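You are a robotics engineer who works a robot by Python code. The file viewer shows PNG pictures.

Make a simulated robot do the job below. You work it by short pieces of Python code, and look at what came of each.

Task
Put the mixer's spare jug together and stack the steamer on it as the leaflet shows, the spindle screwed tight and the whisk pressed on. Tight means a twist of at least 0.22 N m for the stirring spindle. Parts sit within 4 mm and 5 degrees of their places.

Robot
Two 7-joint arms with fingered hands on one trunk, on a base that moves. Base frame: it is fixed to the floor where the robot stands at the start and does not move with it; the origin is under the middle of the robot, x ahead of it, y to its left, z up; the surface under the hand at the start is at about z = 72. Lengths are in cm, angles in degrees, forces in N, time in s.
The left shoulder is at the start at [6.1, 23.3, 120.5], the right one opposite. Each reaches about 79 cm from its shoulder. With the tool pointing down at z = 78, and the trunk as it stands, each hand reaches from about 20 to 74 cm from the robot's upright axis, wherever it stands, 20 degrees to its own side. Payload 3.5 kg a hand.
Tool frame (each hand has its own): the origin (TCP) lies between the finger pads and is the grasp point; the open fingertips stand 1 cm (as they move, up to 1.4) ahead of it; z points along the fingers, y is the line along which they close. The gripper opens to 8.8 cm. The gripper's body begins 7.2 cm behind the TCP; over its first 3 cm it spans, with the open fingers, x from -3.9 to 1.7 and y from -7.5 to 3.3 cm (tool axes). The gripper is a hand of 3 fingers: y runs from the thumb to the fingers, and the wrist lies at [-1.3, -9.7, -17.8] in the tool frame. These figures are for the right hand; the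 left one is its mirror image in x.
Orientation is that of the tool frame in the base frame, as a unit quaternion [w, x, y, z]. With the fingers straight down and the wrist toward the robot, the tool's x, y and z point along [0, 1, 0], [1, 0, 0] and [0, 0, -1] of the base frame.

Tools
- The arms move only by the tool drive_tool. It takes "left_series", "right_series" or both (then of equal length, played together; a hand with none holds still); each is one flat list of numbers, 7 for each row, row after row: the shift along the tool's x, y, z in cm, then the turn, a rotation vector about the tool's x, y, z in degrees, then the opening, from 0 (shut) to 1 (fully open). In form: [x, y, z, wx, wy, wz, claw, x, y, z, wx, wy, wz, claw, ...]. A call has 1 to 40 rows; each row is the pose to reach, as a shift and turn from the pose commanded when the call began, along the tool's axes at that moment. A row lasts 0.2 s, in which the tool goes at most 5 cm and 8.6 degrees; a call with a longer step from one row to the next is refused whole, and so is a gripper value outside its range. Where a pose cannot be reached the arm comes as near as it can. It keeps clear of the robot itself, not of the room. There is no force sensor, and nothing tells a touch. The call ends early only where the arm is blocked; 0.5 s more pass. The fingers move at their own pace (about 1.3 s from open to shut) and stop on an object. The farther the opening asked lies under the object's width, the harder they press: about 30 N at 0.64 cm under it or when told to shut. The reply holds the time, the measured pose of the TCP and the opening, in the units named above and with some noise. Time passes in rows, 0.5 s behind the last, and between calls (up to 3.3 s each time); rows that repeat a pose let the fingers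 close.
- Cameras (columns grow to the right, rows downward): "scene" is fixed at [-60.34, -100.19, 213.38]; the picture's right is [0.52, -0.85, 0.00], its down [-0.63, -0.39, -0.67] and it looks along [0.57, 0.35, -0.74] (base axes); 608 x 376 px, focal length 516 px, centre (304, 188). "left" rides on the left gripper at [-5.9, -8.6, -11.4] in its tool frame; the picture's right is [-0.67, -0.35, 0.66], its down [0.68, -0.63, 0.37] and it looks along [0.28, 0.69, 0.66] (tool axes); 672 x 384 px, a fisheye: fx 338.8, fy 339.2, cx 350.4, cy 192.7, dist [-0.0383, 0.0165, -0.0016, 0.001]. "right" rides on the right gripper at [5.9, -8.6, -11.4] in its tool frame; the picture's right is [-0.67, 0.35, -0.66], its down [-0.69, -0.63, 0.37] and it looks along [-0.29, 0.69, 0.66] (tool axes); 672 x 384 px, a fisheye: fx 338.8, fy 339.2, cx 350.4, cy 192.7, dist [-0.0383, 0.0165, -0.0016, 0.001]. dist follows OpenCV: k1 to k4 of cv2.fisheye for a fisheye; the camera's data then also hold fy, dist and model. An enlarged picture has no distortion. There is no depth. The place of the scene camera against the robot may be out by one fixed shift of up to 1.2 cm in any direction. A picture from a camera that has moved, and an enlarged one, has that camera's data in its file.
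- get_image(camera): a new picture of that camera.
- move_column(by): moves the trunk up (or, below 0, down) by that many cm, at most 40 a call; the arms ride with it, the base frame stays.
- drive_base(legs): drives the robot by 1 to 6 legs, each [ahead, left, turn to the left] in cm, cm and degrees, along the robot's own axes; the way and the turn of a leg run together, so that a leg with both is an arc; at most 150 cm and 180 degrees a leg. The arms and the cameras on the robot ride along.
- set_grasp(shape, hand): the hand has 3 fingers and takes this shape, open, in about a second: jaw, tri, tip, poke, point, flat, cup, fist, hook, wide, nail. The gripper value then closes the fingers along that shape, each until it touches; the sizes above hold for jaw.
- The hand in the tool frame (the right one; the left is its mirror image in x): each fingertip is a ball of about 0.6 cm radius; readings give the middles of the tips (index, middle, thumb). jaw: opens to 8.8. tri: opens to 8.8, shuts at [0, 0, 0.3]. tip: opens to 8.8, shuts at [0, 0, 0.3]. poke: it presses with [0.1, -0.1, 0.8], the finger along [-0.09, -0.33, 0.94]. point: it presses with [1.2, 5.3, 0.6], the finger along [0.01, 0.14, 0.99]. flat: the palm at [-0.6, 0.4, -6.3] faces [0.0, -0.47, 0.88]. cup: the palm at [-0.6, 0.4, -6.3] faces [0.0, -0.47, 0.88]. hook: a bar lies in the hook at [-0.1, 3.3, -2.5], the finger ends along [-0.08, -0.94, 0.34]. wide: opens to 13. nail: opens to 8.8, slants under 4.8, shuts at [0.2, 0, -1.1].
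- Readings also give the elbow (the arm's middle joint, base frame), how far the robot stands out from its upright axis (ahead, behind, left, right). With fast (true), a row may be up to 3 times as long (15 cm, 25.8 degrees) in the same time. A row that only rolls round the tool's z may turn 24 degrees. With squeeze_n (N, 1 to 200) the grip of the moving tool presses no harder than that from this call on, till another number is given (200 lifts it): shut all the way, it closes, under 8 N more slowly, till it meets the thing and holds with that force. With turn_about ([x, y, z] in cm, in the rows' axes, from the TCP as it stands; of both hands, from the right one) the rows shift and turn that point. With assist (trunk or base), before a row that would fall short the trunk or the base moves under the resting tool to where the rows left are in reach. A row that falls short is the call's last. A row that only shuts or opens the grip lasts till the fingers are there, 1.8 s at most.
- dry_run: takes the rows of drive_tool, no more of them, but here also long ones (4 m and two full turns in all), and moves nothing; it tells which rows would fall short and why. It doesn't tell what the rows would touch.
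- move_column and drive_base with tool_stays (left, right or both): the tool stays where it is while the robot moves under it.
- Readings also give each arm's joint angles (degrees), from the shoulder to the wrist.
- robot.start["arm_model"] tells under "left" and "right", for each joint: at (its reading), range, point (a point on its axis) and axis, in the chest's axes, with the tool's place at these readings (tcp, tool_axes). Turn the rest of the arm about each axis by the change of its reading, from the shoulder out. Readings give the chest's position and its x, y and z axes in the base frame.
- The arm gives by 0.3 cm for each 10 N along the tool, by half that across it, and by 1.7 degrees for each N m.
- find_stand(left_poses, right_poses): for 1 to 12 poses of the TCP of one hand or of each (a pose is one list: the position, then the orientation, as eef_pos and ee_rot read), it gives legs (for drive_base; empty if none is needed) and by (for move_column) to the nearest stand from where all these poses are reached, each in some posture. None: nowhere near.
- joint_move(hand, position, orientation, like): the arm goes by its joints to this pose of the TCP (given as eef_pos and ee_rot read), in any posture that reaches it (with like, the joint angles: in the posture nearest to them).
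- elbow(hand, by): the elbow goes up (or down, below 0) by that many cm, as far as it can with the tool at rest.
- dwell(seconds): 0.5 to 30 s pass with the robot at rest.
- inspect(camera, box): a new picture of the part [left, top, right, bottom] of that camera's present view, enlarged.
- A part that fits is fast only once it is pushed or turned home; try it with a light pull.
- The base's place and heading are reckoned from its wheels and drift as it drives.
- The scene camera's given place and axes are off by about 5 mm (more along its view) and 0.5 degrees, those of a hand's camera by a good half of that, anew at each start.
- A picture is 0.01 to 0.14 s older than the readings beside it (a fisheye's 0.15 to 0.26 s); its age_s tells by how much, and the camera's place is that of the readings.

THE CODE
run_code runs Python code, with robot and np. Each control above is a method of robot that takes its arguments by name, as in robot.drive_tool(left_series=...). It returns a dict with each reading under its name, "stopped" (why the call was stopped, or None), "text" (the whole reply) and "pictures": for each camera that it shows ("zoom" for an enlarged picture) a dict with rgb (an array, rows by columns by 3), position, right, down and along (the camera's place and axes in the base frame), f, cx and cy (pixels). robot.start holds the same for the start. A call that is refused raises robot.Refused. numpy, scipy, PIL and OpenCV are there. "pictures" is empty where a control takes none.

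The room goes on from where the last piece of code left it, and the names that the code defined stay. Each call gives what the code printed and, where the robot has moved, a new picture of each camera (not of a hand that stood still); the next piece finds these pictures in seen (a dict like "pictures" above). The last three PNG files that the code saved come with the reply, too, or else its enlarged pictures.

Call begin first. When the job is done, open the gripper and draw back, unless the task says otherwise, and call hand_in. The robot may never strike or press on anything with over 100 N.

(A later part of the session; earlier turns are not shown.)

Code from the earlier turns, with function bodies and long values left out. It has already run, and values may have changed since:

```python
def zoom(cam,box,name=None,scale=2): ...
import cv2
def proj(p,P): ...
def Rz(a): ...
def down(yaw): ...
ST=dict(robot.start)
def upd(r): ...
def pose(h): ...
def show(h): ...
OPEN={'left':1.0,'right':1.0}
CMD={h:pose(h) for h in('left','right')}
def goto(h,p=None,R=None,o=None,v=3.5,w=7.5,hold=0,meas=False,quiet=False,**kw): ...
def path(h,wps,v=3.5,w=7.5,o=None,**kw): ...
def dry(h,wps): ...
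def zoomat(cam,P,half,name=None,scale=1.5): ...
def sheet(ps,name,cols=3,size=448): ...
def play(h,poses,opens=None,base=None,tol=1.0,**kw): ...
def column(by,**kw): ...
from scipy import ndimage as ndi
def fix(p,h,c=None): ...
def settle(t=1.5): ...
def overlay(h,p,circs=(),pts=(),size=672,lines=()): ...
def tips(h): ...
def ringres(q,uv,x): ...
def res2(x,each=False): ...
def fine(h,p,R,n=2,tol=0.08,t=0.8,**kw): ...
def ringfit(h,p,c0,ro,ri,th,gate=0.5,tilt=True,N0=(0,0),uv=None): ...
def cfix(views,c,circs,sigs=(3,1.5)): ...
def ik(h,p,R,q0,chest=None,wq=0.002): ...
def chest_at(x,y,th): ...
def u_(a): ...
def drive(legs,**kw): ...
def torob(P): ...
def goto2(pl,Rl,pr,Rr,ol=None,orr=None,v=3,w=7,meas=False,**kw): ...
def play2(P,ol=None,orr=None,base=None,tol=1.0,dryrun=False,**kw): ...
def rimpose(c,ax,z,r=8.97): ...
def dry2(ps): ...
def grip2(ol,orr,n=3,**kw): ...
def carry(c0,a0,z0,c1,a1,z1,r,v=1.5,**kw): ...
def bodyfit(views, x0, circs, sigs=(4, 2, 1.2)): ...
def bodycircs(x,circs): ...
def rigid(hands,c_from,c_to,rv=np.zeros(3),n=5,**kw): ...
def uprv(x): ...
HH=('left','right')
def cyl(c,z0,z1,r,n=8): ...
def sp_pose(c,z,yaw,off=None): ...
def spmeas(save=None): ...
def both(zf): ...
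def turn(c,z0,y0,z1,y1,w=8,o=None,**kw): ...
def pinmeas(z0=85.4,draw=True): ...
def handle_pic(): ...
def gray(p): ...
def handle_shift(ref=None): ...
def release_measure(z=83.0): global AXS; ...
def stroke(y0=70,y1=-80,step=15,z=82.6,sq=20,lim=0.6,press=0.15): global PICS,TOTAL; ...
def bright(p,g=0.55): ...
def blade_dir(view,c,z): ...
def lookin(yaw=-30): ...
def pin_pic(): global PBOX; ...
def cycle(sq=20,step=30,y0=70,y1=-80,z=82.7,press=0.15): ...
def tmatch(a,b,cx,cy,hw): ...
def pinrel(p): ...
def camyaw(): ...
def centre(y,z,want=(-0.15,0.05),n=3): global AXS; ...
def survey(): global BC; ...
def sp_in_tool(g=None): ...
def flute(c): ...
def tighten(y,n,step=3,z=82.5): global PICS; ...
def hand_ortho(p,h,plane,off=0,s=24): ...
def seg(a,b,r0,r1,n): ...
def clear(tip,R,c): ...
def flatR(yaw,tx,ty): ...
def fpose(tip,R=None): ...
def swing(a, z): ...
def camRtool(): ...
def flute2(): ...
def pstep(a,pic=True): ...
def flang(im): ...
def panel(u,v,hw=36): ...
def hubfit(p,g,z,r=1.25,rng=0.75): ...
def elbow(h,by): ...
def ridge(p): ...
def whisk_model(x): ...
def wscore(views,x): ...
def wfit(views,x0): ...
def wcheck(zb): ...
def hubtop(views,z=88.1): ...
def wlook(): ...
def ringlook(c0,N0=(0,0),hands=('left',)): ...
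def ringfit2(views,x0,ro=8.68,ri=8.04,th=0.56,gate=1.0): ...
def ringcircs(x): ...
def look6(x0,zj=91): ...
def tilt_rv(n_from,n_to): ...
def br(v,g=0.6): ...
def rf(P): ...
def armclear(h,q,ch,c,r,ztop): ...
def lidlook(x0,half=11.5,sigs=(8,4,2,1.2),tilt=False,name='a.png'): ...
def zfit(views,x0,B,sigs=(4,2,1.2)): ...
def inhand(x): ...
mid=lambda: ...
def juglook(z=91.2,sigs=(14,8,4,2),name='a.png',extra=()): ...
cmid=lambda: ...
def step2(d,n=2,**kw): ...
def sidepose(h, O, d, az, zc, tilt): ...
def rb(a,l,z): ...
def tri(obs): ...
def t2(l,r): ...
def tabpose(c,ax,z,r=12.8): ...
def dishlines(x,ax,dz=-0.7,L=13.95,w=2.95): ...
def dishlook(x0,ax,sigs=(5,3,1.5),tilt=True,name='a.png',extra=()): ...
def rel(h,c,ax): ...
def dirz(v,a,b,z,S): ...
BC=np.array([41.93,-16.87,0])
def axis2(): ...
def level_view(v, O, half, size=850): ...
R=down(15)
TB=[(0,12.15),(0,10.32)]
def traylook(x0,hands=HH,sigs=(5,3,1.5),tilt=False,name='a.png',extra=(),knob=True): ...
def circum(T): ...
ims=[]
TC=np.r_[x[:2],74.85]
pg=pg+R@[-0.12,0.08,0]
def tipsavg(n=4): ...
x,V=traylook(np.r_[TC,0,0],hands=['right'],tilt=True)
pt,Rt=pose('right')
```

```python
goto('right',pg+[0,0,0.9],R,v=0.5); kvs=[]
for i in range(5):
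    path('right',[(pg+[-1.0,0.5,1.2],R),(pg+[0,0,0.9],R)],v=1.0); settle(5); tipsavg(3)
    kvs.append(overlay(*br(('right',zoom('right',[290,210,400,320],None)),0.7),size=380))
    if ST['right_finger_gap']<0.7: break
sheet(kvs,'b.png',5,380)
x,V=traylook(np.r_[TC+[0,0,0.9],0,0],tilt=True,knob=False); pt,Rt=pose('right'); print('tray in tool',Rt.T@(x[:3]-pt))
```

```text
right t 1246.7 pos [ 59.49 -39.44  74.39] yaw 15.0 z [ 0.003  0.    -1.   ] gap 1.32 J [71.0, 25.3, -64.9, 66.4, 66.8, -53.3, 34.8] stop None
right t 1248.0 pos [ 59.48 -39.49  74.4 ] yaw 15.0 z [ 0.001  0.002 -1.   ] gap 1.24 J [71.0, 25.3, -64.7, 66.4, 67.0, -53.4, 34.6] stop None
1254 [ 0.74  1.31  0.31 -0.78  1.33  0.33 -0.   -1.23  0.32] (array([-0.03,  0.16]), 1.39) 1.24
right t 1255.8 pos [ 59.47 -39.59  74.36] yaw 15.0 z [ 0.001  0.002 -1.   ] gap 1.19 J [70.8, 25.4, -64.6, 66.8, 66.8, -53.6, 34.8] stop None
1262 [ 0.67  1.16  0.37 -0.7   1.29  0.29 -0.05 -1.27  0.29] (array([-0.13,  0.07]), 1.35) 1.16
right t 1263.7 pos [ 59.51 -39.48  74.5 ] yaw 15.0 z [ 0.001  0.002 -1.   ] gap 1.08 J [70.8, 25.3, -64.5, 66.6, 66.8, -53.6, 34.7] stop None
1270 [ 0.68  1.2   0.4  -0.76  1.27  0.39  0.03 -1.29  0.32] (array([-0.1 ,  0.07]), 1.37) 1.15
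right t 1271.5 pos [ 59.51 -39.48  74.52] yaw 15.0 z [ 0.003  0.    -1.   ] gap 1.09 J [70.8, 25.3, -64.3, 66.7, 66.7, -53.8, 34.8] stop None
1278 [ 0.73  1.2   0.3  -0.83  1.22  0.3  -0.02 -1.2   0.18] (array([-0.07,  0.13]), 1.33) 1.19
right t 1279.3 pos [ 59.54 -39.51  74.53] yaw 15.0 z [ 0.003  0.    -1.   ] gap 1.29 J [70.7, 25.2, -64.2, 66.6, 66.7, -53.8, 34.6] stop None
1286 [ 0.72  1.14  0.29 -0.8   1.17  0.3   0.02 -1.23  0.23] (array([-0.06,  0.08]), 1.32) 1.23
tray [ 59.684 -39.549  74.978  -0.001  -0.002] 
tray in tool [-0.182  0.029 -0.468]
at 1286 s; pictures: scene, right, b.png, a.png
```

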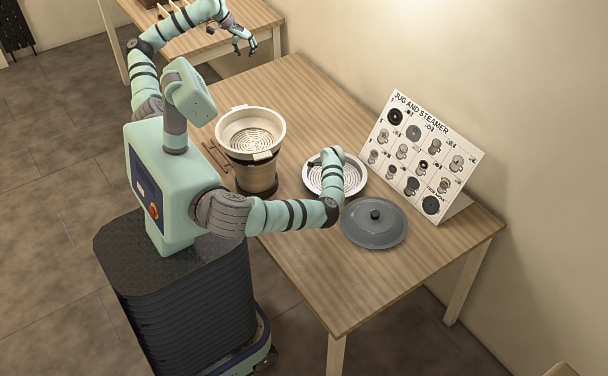

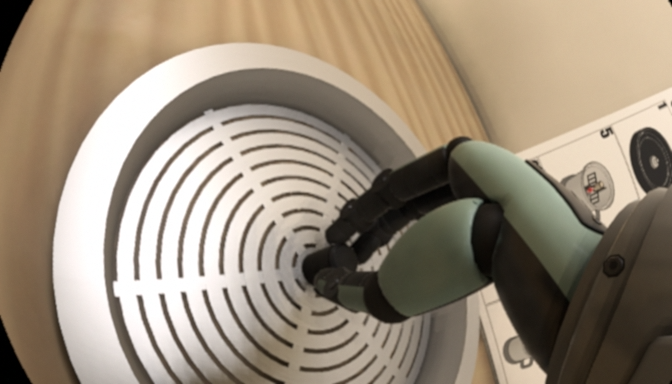

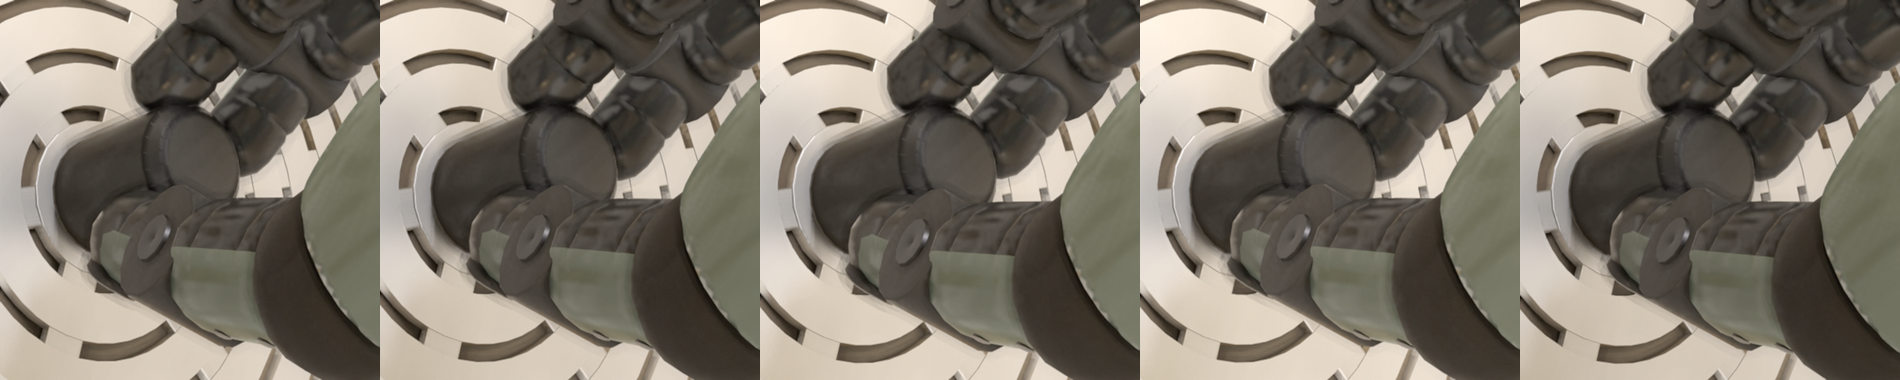

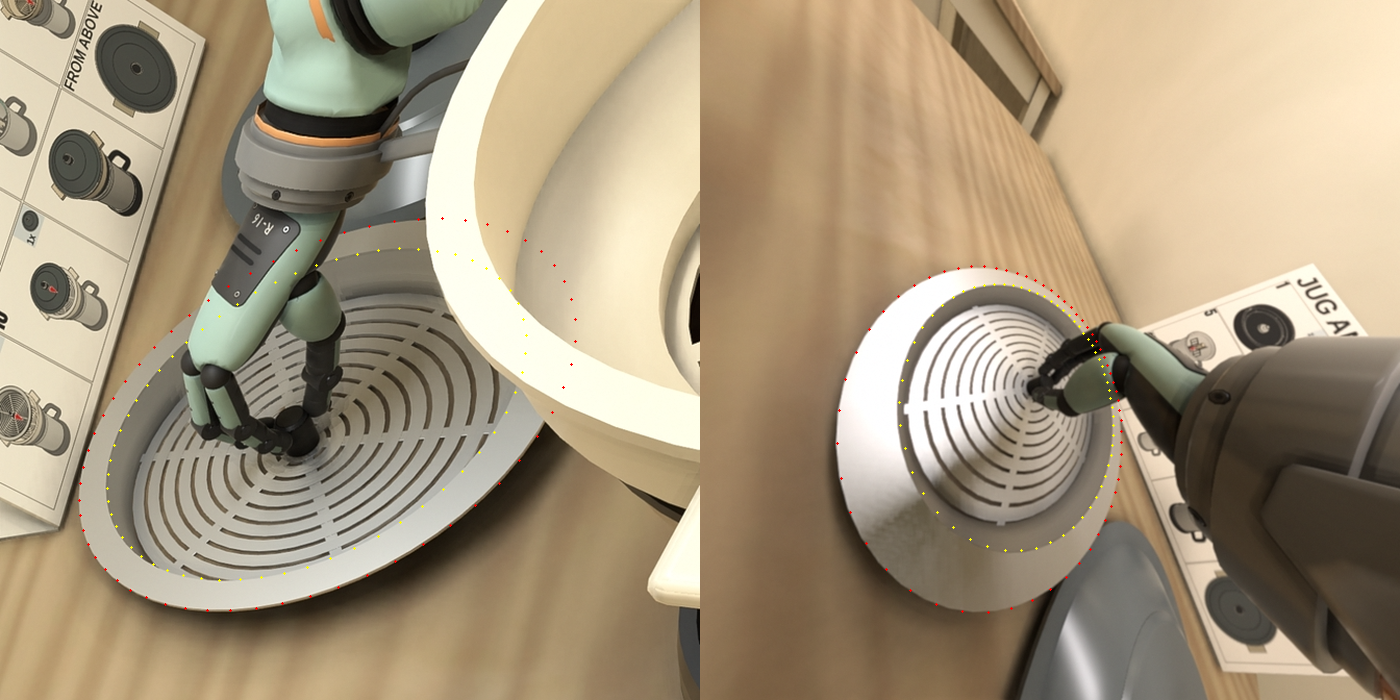

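```python
play('right',[CMD['right']]*2,[0.26]*2)
goto('right',pg+[0,0,-0.05],R,v=0.6); settle(0.8)
for o in(0.15,0.09):
    play('right',[CMD['right']]*2,[o]*2,squeeze_n=200); tipsavg(3)
goto('right',pg+[0,0,0.9],R,v=0.4); settle(1.0)
def tit(x0):
    import io,contextlib
    with contextlib.redirect_stdout(io.StringIO()):
        x,V=traylook(x0,hands=['right'],tilt=True,knob=False,sigs=(4,2,1.2))
    pt,Rt=pose('right'); print('tray',x,'in tool',Rt.T@(x[:3]-pt)); return x
x=tit(np.r_[TC+[0,0,0.9],0,0]); kvs=[]
if x[2]>75.3:
  for i in range(5):
    path('right',[(pg+[-1.0,0.5,1.2],R),(pg+[0,0,0.9],R)],v=1.0); settle(5); tipsavg(3); x=tit(x)
    kvs.append(overlay(*br(('right',zoom('right',[290,210,400,320],None)),0.7),size=380))
    if ST['right_finger_gap']<0.7 or x[2]<75.2: break
  sheet(kvs,'b.png',5,380)
```

```text
right t 1288.2 pos [ 59.42 -39.47  73.2 ] yaw 15.0 z [ 0.003  0.    -1.   ] gap 2.29 J [70.0, 24.2, -64.4, 64.7, 65.9, -52.2, 33.3] stop None
1292 [ 0.76  1.31  0.29 -0.83  1.26  0.31 -0.02 -1.06  0.16] (array([-0.  ,  0.25]), 1.31) 1.44
1294 [ 0.78  1.26  0.27 -0.79  1.13  0.32  0.01 -1.1   0.24] (array([0.08, 0.18]), 1.28) 1.11
right t 1295.6 pos [ 59.52 -39.62  74.37] yaw 14.9 z [ 0.003  0.    -1.   ] gap 1.11 J [70.5, 25.1, -64.0, 66.4, 66.5, -53.7, 34.4] stop None
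tray [ 59.647 -39.205  75.634  -0.      0.021] in tool [ 0.247  0.18  -1.243]
right t 1297.9 pos [ 59.52 -39.49  74.41] yaw 15.0 z [ 0.001  0.002 -1.   ] gap 1.11 J [71.1, 25.3, -65.2, 66.3, 67.0, -53.0, 34.8] stop None
1304 [ 0.68  1.22  0.29 -0.84  1.08  0.31  0.01 -1.1   0.18] (array([0.01, 0.16]), 1.26) 1.18
tray [ 59.634 -39.291  75.635   0.012  -0.003] in tool [ 0.143  0.16  -1.235]
right t 1305.5 pos [ 59.54 -39.6   74.41] yaw 15.0 z [ 0.001  0.002 -1.   ] gap 1.18 J [71.0, 25.4, -65.1, 66.5, 66.9, -53.2, 34.9] stop None
1312 [ 0.68  1.22  0.29 -0.84  1.08  0.31  0.01 -1.1   0.18] (array([0.01, 0.16]), 1.26) 1.18
tray [ 59.665 -39.309  75.623   0.015   0.007] in tool [ 0.267  0.246 -1.262]
right t 1313.3 pos [ 59.45 -39.6   74.4 ] yaw 15.0 z [ 0.001  0.002 -1.   ] gap 1.18 J [70.9, 25.3, -64.9, 66.5, 66.8, -53.3, 34.8] stop None
1320 [ 0.74  1.11  0.28 -0.73  1.12  0.19  0.01 -1.1   0.18] (array([0.  , 0.13]), 1.23) 1.13
tray [ 59.609 -39.362  75.836   0.01   -0.019] in tool [ 0.12   0.128 -1.345]
right t 1321.0 pos [ 59.42 -39.46  74.36] yaw 15.0 z [ 0.003  0.    -1.   ] gap 1.11 J [70.8, 25.2, -64.8, 66.4, 66.7, -53.3, 34.8] stop None
1328 [ 0.74  1.25  0.29 -0.75  1.16  0.12  0.01 -1.1   0.18] (array([0.06, 0.17]), 1.27) 1.12
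tray [ 59.495 -39.293  75.775   0.013  -0.021] in tool [ 0.141  0.12  -1.425]
right t 1328.7 pos [ 59.59 -39.46  74.34] yaw 15.0 z [ 0.003  0.    -1.   ] gap 1.16 J [70.7, 25.4, -64.7, 66.8, 66.6, -53.5, 34.9] stop None
1335 [ 0.87  1.21  0.24 -0.77  0.98  0.28  0.09 -0.95  0.24] (array([0.16, 0.24]), 1.2) 1.09
tray [ 59.626 -39.243  75.768   0.068  -0.042] in tool [ 0.193  0.197 -1.407]
at 1335 s; pictures: scene, a.png, b.png
```

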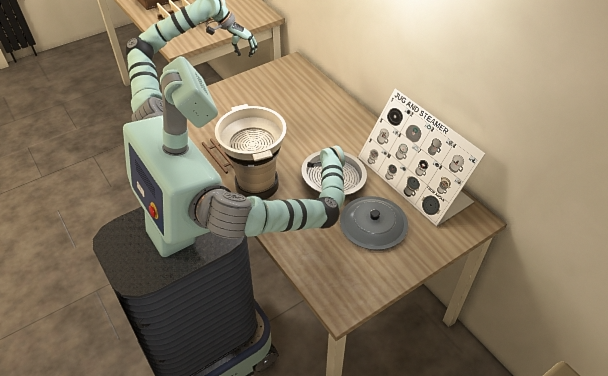

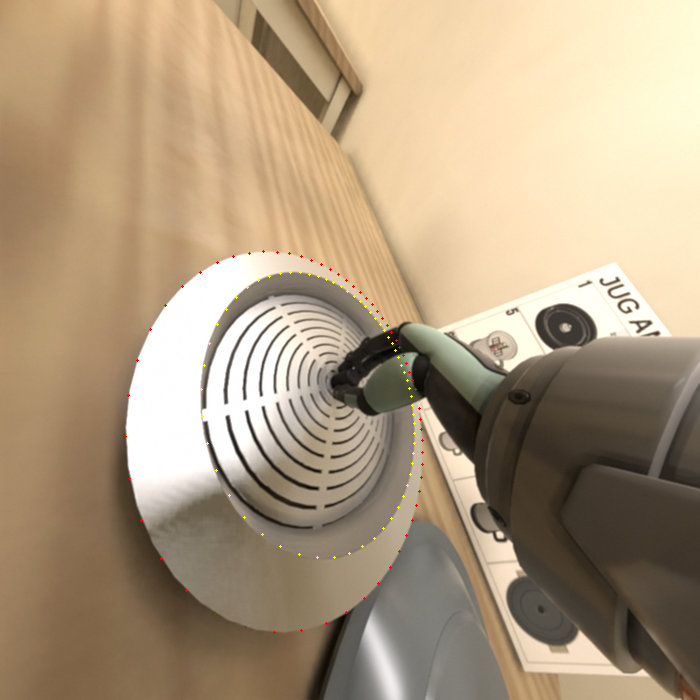

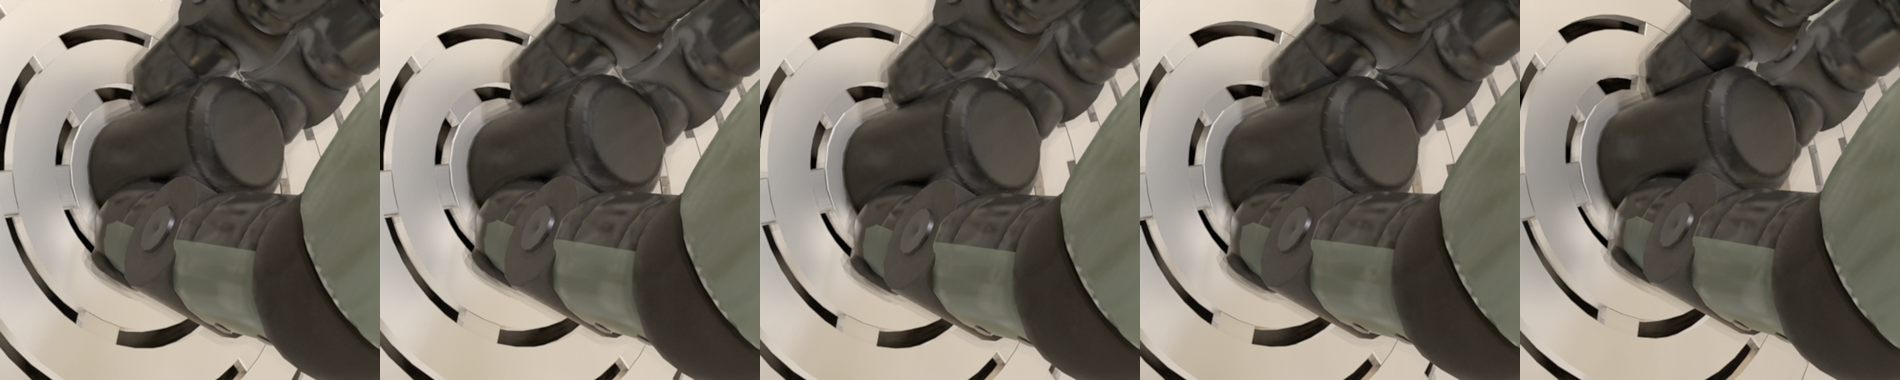

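```python
goto('right',pg+[0,0,-0.05],R,v=0.4); play('right',[CMD['right']]*2,[0.34]*2); settle(0.5)
goto('right',pg+[0,0,5],R,v=1.5); settle(1.0)
x,V=traylook(np.r_[TC,0,0],hands=['right'],knob=False); TC=np.r_[x[:2],74.85]
def spokes(v,c,z,r0=3,r1=8.5):
    g=cv2.GaussianBlur(v[1]['rgb'].astype(np.float32).mean(-1),(0,0),1); q=fix(v[1],v[0]); A=np.arange(0,60,0.5); S=[]
    rr=np.arange(r0,r1,0.04)
    for a_ in A:
        s=[]
        for k_ in range(6):
            uv=proj(q,np.r_[c[:2],z]+np.outer(rr,u_(a_+60*k_))).astype(np.float32); val=cv2.remap(g,uv[None,:,0],uv[None,:,1],cv2.INTER_LINEAR)[0]
            s.append(np.abs(np.diff(val)).mean())
        S.append(np.median(s))
    return A[np.argmin(ndi.gaussian_filter1d(S,2,mode='wrap'))]
print('spokes',spokes(V[0],x,x[2]-2.5))
R2=down(24)
dry('right',[(np.r_[TC[:2],103.5],R),(np.r_[BC[:2],103.5],R2),(np.r_[BC[:2],98.3],R2)])
pl,Rl=sidepose('left',BC,38,-115,112,12); print(pl,rf(pl)); dry('left',[(pl,Rl)])
```

```text
right t 1336.5 pos [ 59.49 -39.51  73.46] yaw 15.0 z [-0.004  0.005 -1.   ] gap 1.11 J [70.2, 24.4, -64.8, 64.6, 66.7, -52.0, 33.2] stop None
right t 1340.3 pos [ 59.56 -39.59  78.53] yaw 15.0 z [-0.005  0.006 -1.   ] gap 2.91 J [74.3, 28.5, -64.4, 71.6, 71.2, -58.4, 38.2] stop None
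tray [ 59.511 -39.226  74.832   0.      0.   ] [array([ 59.509, -39.227,  74.828])]
spokes 34.5
every row is in reach
right fingertips at the last pose, as now bent (base frame): [[43.4, -15.5, 98.0], [43.9, -16.9, 98.0], [39.8, -17.9, 98.0]]
[ 60.479   5.534 102.637] [44.9 41.9]
left hand would fall short: row 1 (row 1: joint 5 at its end (1 is at the shoulder); short by 1.0 cm and 6.0 degrees; another posture of the arm reaches the last pose; with assist the robot looks for a place from which the rows are in reach)
left fingertips at the last pose, as now bent (base frame): [[59.5, 3.8, 102.5], [60.9, 3.4, 102.6], [61.1, 7.3, 101.9]]
at 1341 s; pictures: scene, right, a.png
```

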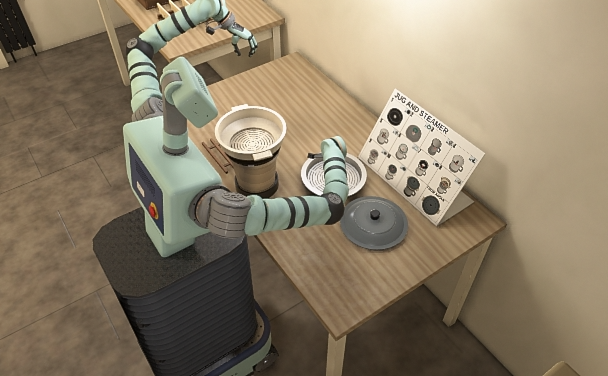

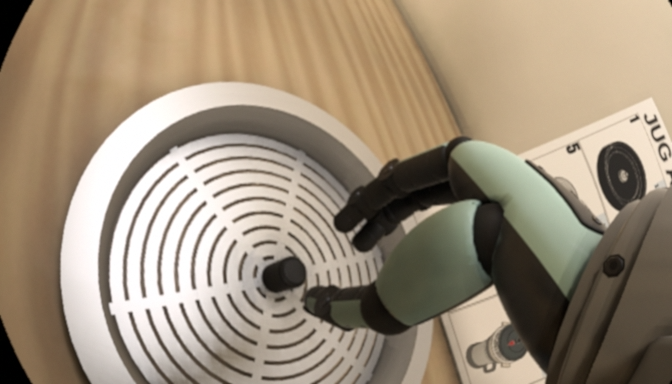

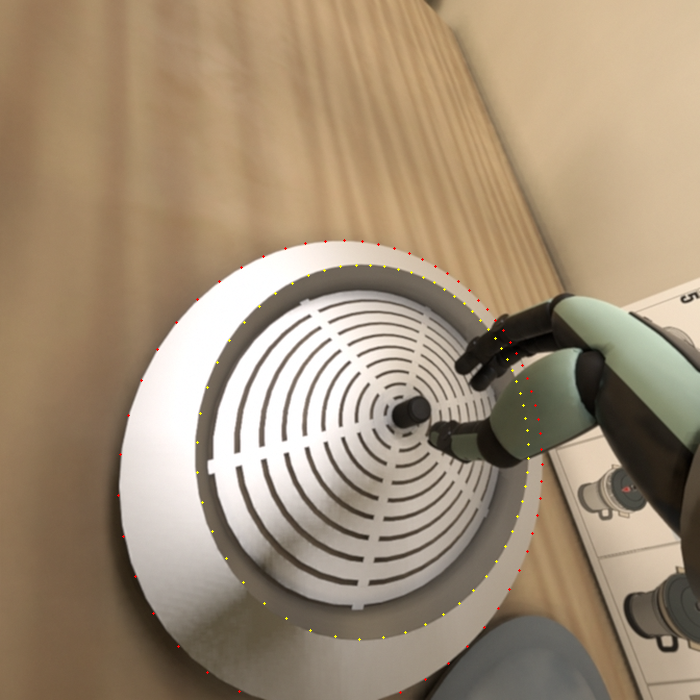

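```python
Rl=down(-88); pl=np.r_[BC[:2],118]+33*u_(58)-Rl@[-5.9,-8.6,-11.4]; print(pl,rf(pl))
r=dry('left',[(pl,Rl)])
if 'every row' in r['text']: goto('left',pl,Rl,meas=True)
R2=down(33)
goto('right',np.r_[TC[:2],103.5],R); goto('right',np.r_[BC[:2],103.5],R2); settle(1.5)
print(ST['right_elbow'],ST['chest position'])
x,V=dishlook(np.r_[BC[:2],99.35,0,0],52.5,sigs=(12,6,3,1.5),tilt=False)
print([spokes(v_,x,x[2]-7.15,2,7) for v_ in V[1:]])
```

```text
[ 65.614   2.727 106.6  ] [50.7 41.4]
every row is in reach
left fingertips at the last pose, as now bent (base frame): [[65.3, 0.8, 106.0], [66.7, 0.8, 106.1], [65.6, 4.7, 106.2]]
left t 1343.5 pos [ 65.56   2.55 106.59] yaw -87.9 z [ 0.006 -0.008 -1.   ] gap 2.7 J [58.9, 84.8, -19.4, 78.9, 153.1, -112.2, -12.8] stop None
right t 1345.9 pos [ 59.63 -39.43 103.57] yaw 15.0 z [-0.007  0.008 -1.   ] gap 2.91 J [97.1, 36.7, -55.9, 77.1, 99.1, -85.5, 47.3] stop None
right t 1348.6 pos [ 41.88 -16.99 103.57] yaw 33.0 z [-0.002  0.001 -1.   ] gap 2.91 J [107.8, 27.2, -62.9, 112.2, 98.8, -88.9, 81.4] stop None
[29.11, -51.58, 117.53] [5.62, -16.27, 110.83]
dish [ 41.871 -16.711  99.307   0.      0.   ] [array([ 41.866, -16.817,  99.26 ]), array([ 41.764, -16.56 ,  99.298])]
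[53.0]
at 1350 s; pictures: scene, right, left, a.png
```

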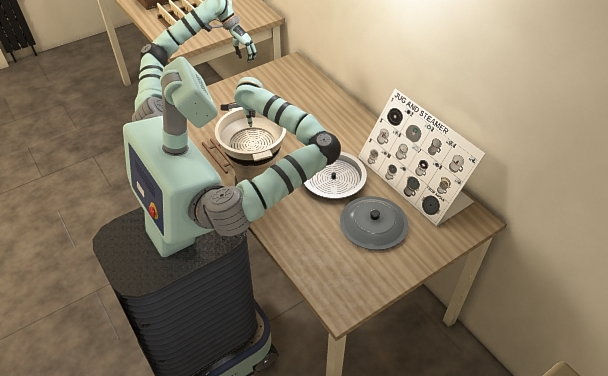

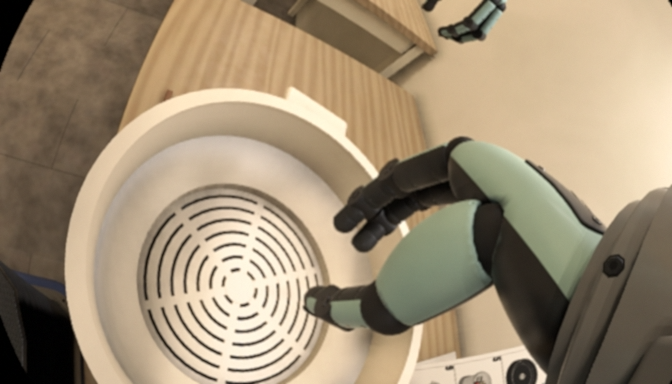

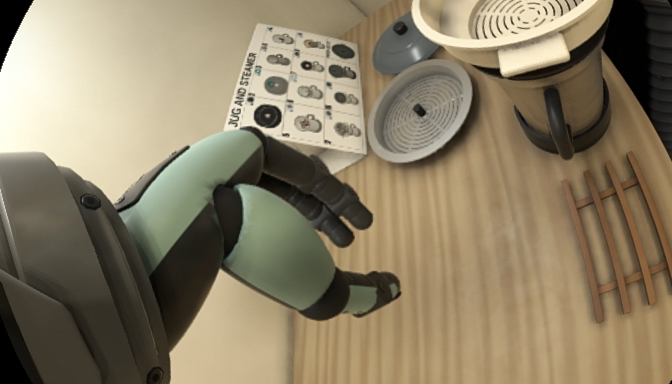

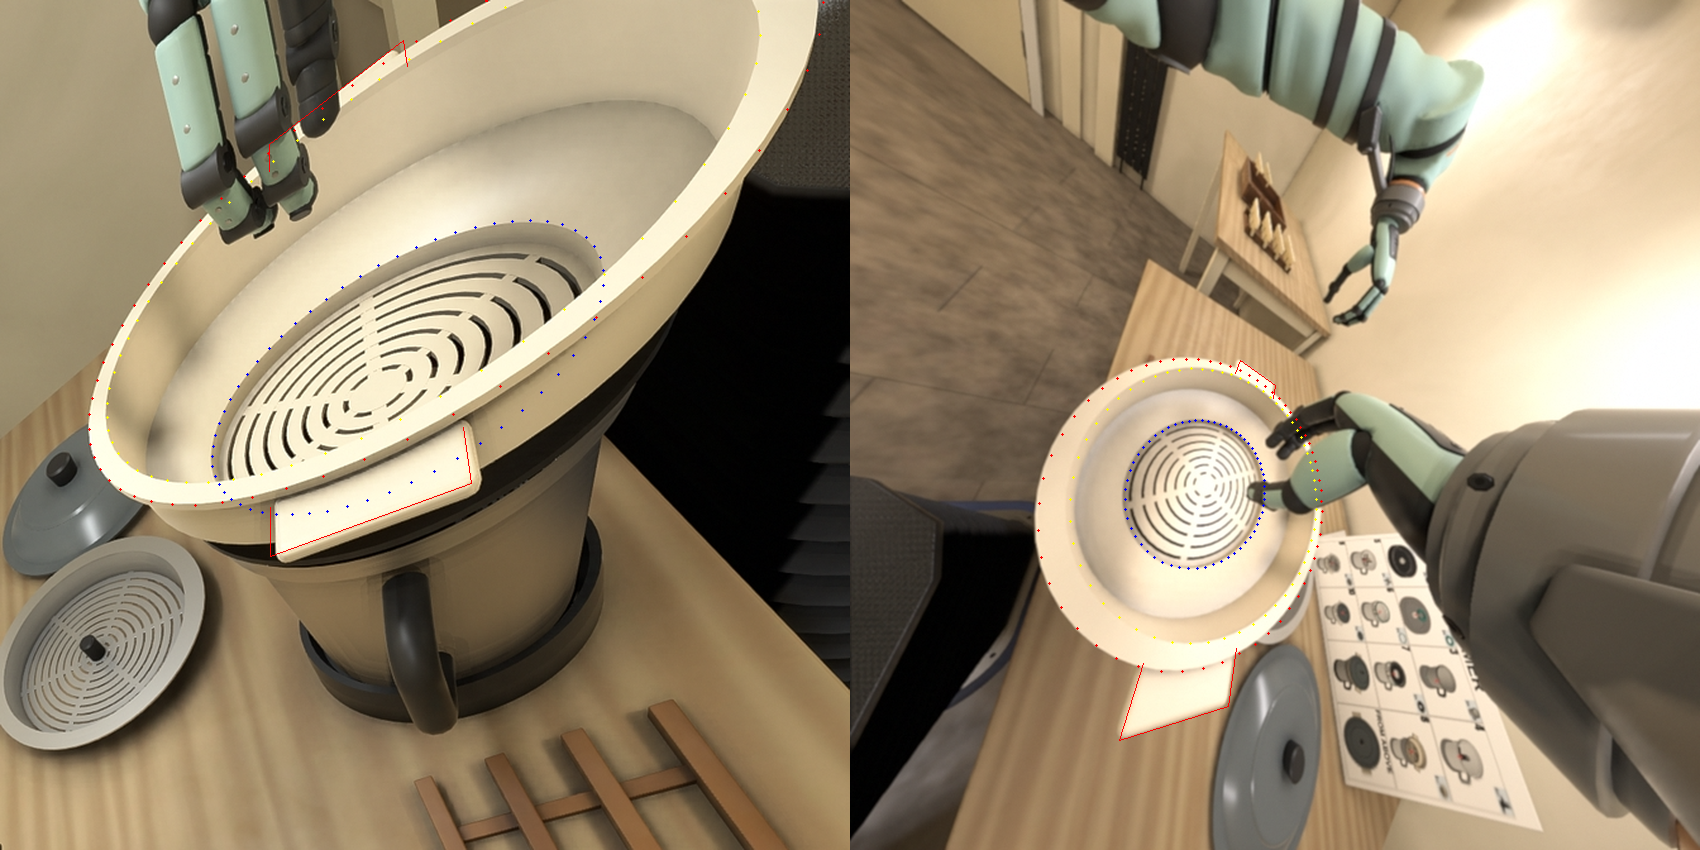

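```python
DS=np.array([41.78,-16.6,99.3])
goto('right',np.r_[TC[:2],103.5],R); goto('right',np.r_[TC[:2],77],R); 
pg=np.r_[TC[:2],73.5]+R@[0,-0.1,0]
goto('right',pg,R,v=0.8); settle(1.0)
x=tit(np.r_[TC,0,0]); pt,Rt=pose('right'); e=Rt.T@(x[:3]-pt)
if abs(e[0]-0.05)>0.12 or abs(e[1]-0.15)>0.2:
    pg=pg+R@[e[0]-0.05,e[1]-0.15,0]; goto('right',pg,R,v=0.8); settle(0.6)
play('right',[CMD['right']]*2,[0.15]*2,squeeze_n=200); play('right',[CMD['right']]*2,[0.09]*2); tipsavg(2)
goto('right',pg+[0,0,1.0],R,v=0.4); settle(0.5)
x=tit(np.r_[TC+[0,0,1.0],0,0]); pt,Rt=pose('right'); e=Rt.T@(x[:3]-pt); T=np.array(ST['right_fingertips'])
ok=e[2]<-1.0 and abs(circum(T)[0][0])<0.25 and np.abs(x[3:]).max()<0.06 and ST['right_finger_gap']>0.95
print('ok',ok)
if ok:
    top=np.r_[pt[:2],103.6]
    path('right',[(top,R),(np.r_[DS[:2],103.6]-R2@[e[0],e[1],0],R2)],v=2.6,w=4); settle(0.8); show('right')
    pt,Rt=pose('right'); x=tit(np.r_[pt+Rt@e,0,0]); print(np.array(ST['right_fingertips']).ravel())
```

```text
right t 1352.6 pos [ 59.23 -39.37 103.25] yaw 15.2 z [-0.006  0.005 -1.   ] gap 2.91 J [97.9, 37.8, -58.2, 78.0, 99.9, -83.8, 47.5] stop None
right t 1355.1 pos [ 59.39 -39.42  76.84] yaw 15.1 z [-0.005  0.004 -1.   ] gap 2.91 J [73.1, 27.5, -65.0, 70.2, 69.6, -56.5, 37.3] stop None
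right t 1356.7 pos [ 59.42 -39.31  73.52] yaw 15.1 z [-0.004  0.005 -1.   ] gap 2.91 J [70.6, 24.7, -65.8, 65.5, 66.6, -52.0, 34.5] stop None
tray [ 59.505 -39.238  74.783  -0.011   0.006] in tool [ 0.062  0.11  -1.253]
1361 [ 0.73  1.18  0.28 -0.78  1.23  0.28 -0.02 -1.    0.25] (array([-0.05,  0.23]), 1.23) 1.09
right t 1362.6 pos [ 59.24 -39.23  74.4 ] yaw 15.1 z [-0.002  0.004 -1.   ] gap 1.1 J [71.2, 25.5, -65.4, 67.3, 67.1, -53.6, 35.7] stop None
tray [ 59.449 -39.003  75.746   0.016   0.02 ] in tool [ 0.188  0.271 -1.367]
ok True
right t 1369.0 pos [ 41.47 -16.9  103.59] yaw 33.3 z [-0.003  0.004 -1.   ] gap 1.08 J [108.5, 27.5, -63.3, 112.7, 99.2, -88.4, 81.9] stop None
right t 1369.8 pos [ 41.5  -16.93 103.58] yaw 33.3 z [-0.003  0.004 -1.   ] gap 1.08 J [108.4, 27.5, -63.3, 112.7, 99.1, -88.3, 81.8] stop None
tray [ 41.604 -16.705 104.906   0.012  -0.006] in tool [ 0.137  0.21  -1.325]
[ 0.73  1.27  0.31 -0.72  1.21  0.3   0.09 -1.03  0.21]
at 1370 s; pictures: scene, right, a.png
```

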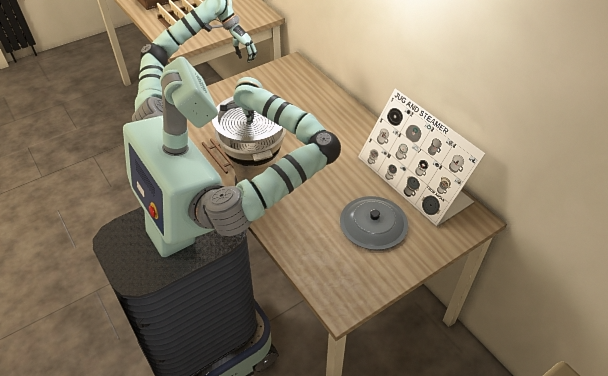

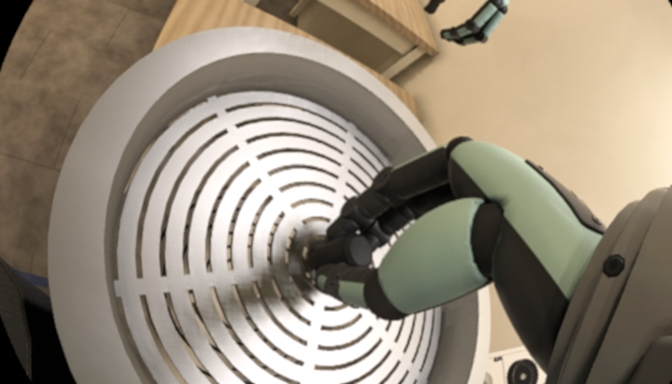

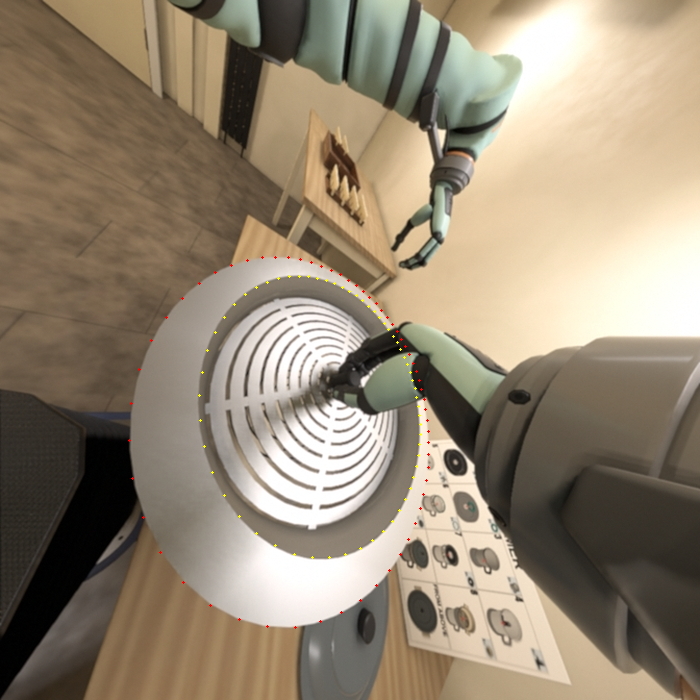

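```python
v=('right',zoomat('right',x[:3],14)); sa=spokes(v,x,x[2]-2.5); print('spokes',sa)
dyaw=float(np.clip(53-sa,-10,10)); R3=Rz(dyaw)@R2
p=CMD['right'][0]+np.r_[DS[:2]-x[:2],0]
goto('right',p+[0,0,-4.2],R3,v=1.2)
for i in range(7):
    p=CMD['right'][0]+[0,0,-0.3]; goto('right',p,R3,v=1,quiet=True); pm=pose('right')[0]; print(p.round(2),pm.round(2),'defl %.2f'%(pm[2]-p[2]),ST['right_finger_gap'])
    if pm[2]-p[2]>0.25 or p[2]<97.9: break
x=tit(np.r_[DS[:2],99.7,0,0])
```

```text
spokes 50.0
right t 1371.5 pos [ 41.68 -16.91  99.5 ] yaw 36.1 z [-0.004  0.006 -1.   ] gap 1.14 J [101.8, 25.9, -64.9, 114.0, 92.3, -86.5, 78.4] stop None
[ 41.83 -16.8   99.1 ] [ 41.71 -16.99  98.98] defl -0.12 1.14
[ 41.83 -16.8   98.8 ] [ 41.69 -16.93  98.76] defl -0.04 1.24
[ 41.83 -16.8   98.5 ] [ 41.63 -17.08  98.42] defl -0.08 1.12
[ 41.83 -16.8   98.2 ] [ 41.68 -16.96  98.29] defl 0.09 1.13
[ 41.83 -16.8   97.9 ] [ 41.66 -17.1   98.18] defl 0.28 1.2
tray [ 41.657 -16.762  99.657  -0.01   -0.002] in tool [ 0.287  0.201 -1.475]
at 1375 s; pictures: scene, right, a.png
```

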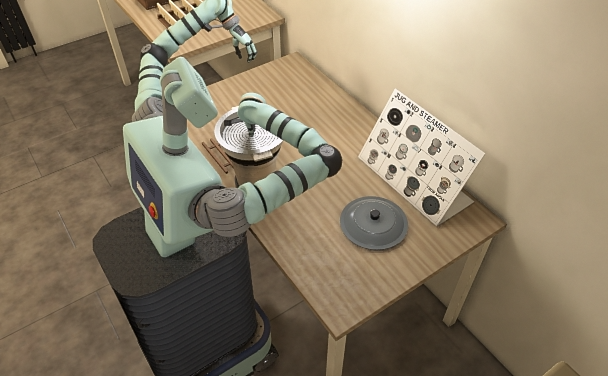

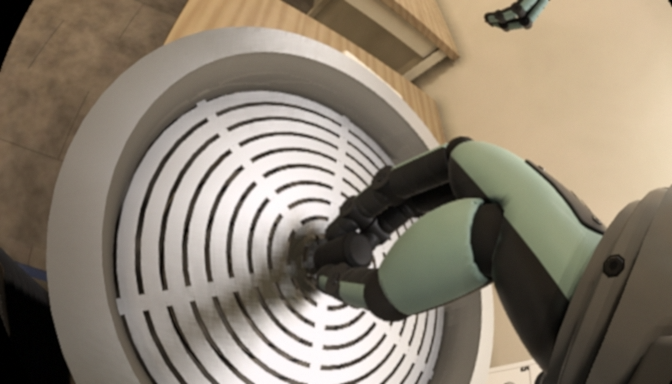

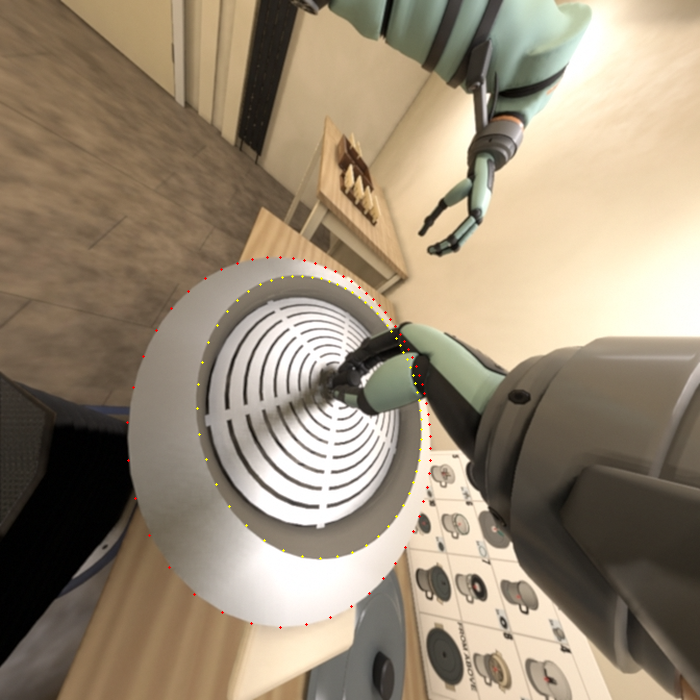

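```python
goto('right',CMD['right'][0]+[0,0,0.25],R3,v=1)
play('right',[CMD['right']]*2,[0.34]*2); settle(0.5)
goto('right',np.r_[DS[:2],103.6],R3,v=1.5); settle(1.5)
x,V=traylook(np.r_[DS[:2],99.65,0,0],tilt=False,knob=False,extra=[(*DS[:2],99.3,11.87)])
print('tilt fit',bodyfit(V,x,TB)); print('spokes',spokes(V[1],x,x[2]-2.5))
```

```text
right t 1375.2 pos [ 41.67 -17.09  98.22] yaw 36.1 z [-0.004  0.006 -1.   ] gap 1.17 J [100.3, 25.7, -65.9, 114.4, 90.1, -85.8, 78.3] stop None
right t 1379.0 pos [ 41.64 -16.78 103.64] yaw 36.0 z [-0.005  0.007 -1.   ] gap 2.99 J [107.3, 27.2, -62.3, 111.9, 99.4, -87.5, 77.6] stop None
tray [ 41.773 -16.913  99.609   0.      0.   ] [array([ 41.981, -17.008,  99.551]), array([ 41.757, -16.901,  99.653])]
tilt fit (array([ 41.731, -16.929,  99.621,  -0.015,  -0.004]), 0.5963163696678913)
spokes 56.5
at 1380 s; pictures: scene, right, a.png
```

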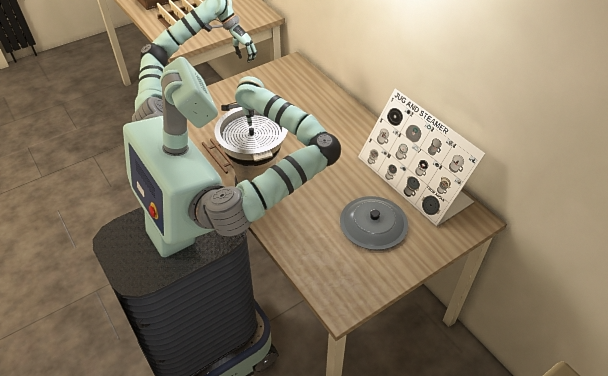

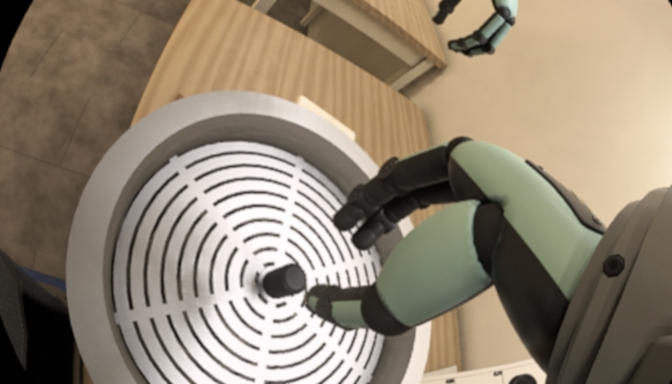

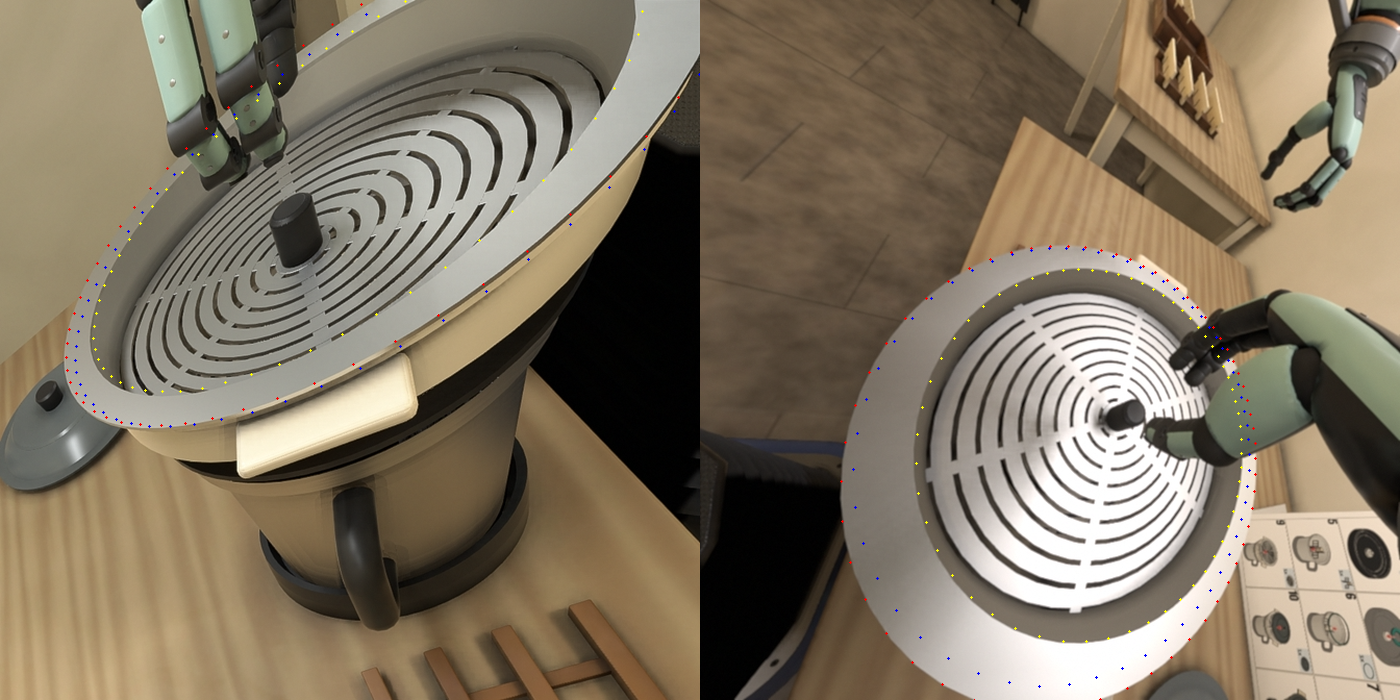

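```python
goto('right',np.r_[DS[:2],108],R3,v=2)
goto('right',rb(46,-14,108),5)
column(11)
drive([[-32,0,0],[0,14,0]])
x0,y0,t0=ST['robot x, y, heading']; print(rf(BC))
pl,Rl=sidepose('left',BC,37,-65,94,25); pr,Rr=sidepose('right',BC,37,20,94,25); print(rf(pl),pl[2],rf(pr))
dry2([(pl+[0,0,14],Rl,pr+[0,0,14],Rr),(pl,Rl,pr,Rr)])
```

```text
right t 1381.8 pos [ 41.66 -16.65 108.18] yaw 36.0 z [-0.005  0.007 -1.   ] gap 2.99 J [112.6, 28.4, -59.5, 108.6, 106.9, -89.1, 76.0] stop None
right t 1384.5 pos [ 39.24 -46.47 108.11] yaw 5.1 z [-0.     0.006 -1.   ] gap 2.99 J [95.6, 76.9, -52.6, 125.3, 113.6, -89.9, 73.4] stop None
chest [2.21, -14.91, 122.29] [0.9163, -0.3946, -0.0688] L [65.75, 2.59, 117.45] R [39.43, -46.54, 118.85]
robot [-21.43, 10.2, -23.0] L [41.74, 28.19, 117.41] R [15.66, -20.91, 119.01] [54.4, 26.4, 57.3, 51.1]
[68.9 -0.2]
[55.2 22.4] 87.3026082787522 [ 55.6 -23. ]
every row is in reach
left fingertips at the last pose, as now bent (base frame): [[38.8, 7.5, 87.9], [40.0, 8.3, 88.0], [37.3, 10.8, 86.4]]
right fingertips at the last pose, as now bent (base frame): [[22.6, -31.5, 87.8], [22.9, -32.9, 87.8], [19.0, -33.1, 86.1]]
at 1390 s; pictures: scene, right, left
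```

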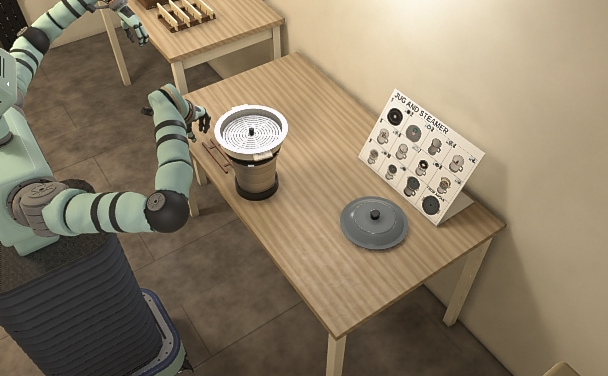

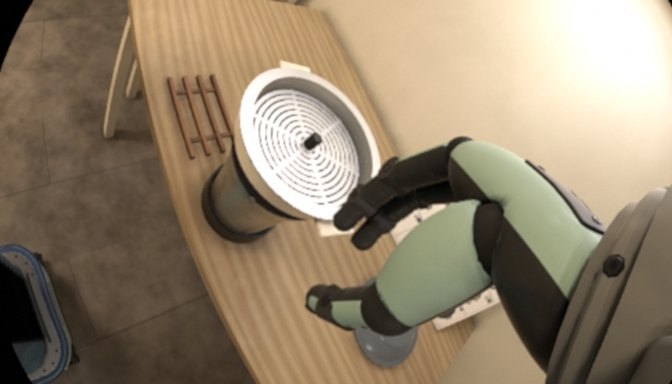

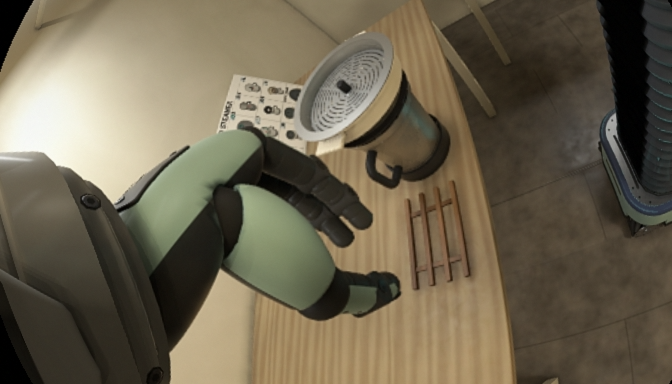

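```python
pl,Rl=sidepose('left',BC,39,-65,96,38); pr,Rr=sidepose('right',BC,39,20,96,38); print(rf(pl),pl[2],rf(pr))
dry2([(pl+[0,0,14],Rl,pr+[0,0,14],Rr),(pl,Rl,pr,Rr)])
goto2(pl+[0,0,14],Rl,pr+[0,0,14],Rr,meas=True); goto2(pl,Rl,pr,Rr); settle(1.5)
SV3=[br((h,zoomat(h,np.r_[BC[:2],88],18)),0.8) for h in HH]
sheet([level_view(v_,np.r_[BC[:2],86],18,900) for v_ in SV3],'a.png',2,900)
```

```text
[54.7 23.1] 92.31136609668403 [ 55.1 -23.7]
every row is in reach
left fingertips at the last pose, as now bent (base frame): [[38.5, 8.4, 93.3], [39.7, 9.2, 93.4], [37.2, 11.4, 91.1]]
right fingertips at the last pose, as now bent (base frame): [[21.7, -31.9, 93.3], [22.0, -33.4, 93.3], [18.5, -33.4, 90.8]]
left t 1393.1 pos [ 37.88  10.19 106.4 ] yaw -57.0 z [ 0.335 -0.518 -0.787] gap 2.7 J [23.3, 56.6, -13.5, 111.6, 73.3, -37.5, 9.2] stop None
right t 1393.1 pos [ 20.17 -33.07 106.27] yaw 12.1 z [ 0.599  0.127 -0.791] gap 2.99 J [40.6, 77.4, -44.7, 110.3, 53.1, -11.5, 33.3] stop None
left t 1395.0 pos [37.9  10.16 92.35] yaw -56.8 z [ 0.339 -0.516 -0.787] gap 2.7 J [18.0, 50.2, -25.4, 97.6, 81.7, -16.8, -23.1] stop None
right t 1395.0 pos [ 19.99 -33.08  92.24] yaw 11.9 z [ 0.6    0.125 -0.79 ] gap 2.99 J [29.8, 62.4, -47.0, 96.1, 39.7, 0.9, 23.3] stop None
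left azimuth of camera 115.1 dist 39.2 z 96.4
right azimuth of camera -160.7 dist 39.0 z 96.0
at 1396 s; pictures: scene, right, left, a.png
```

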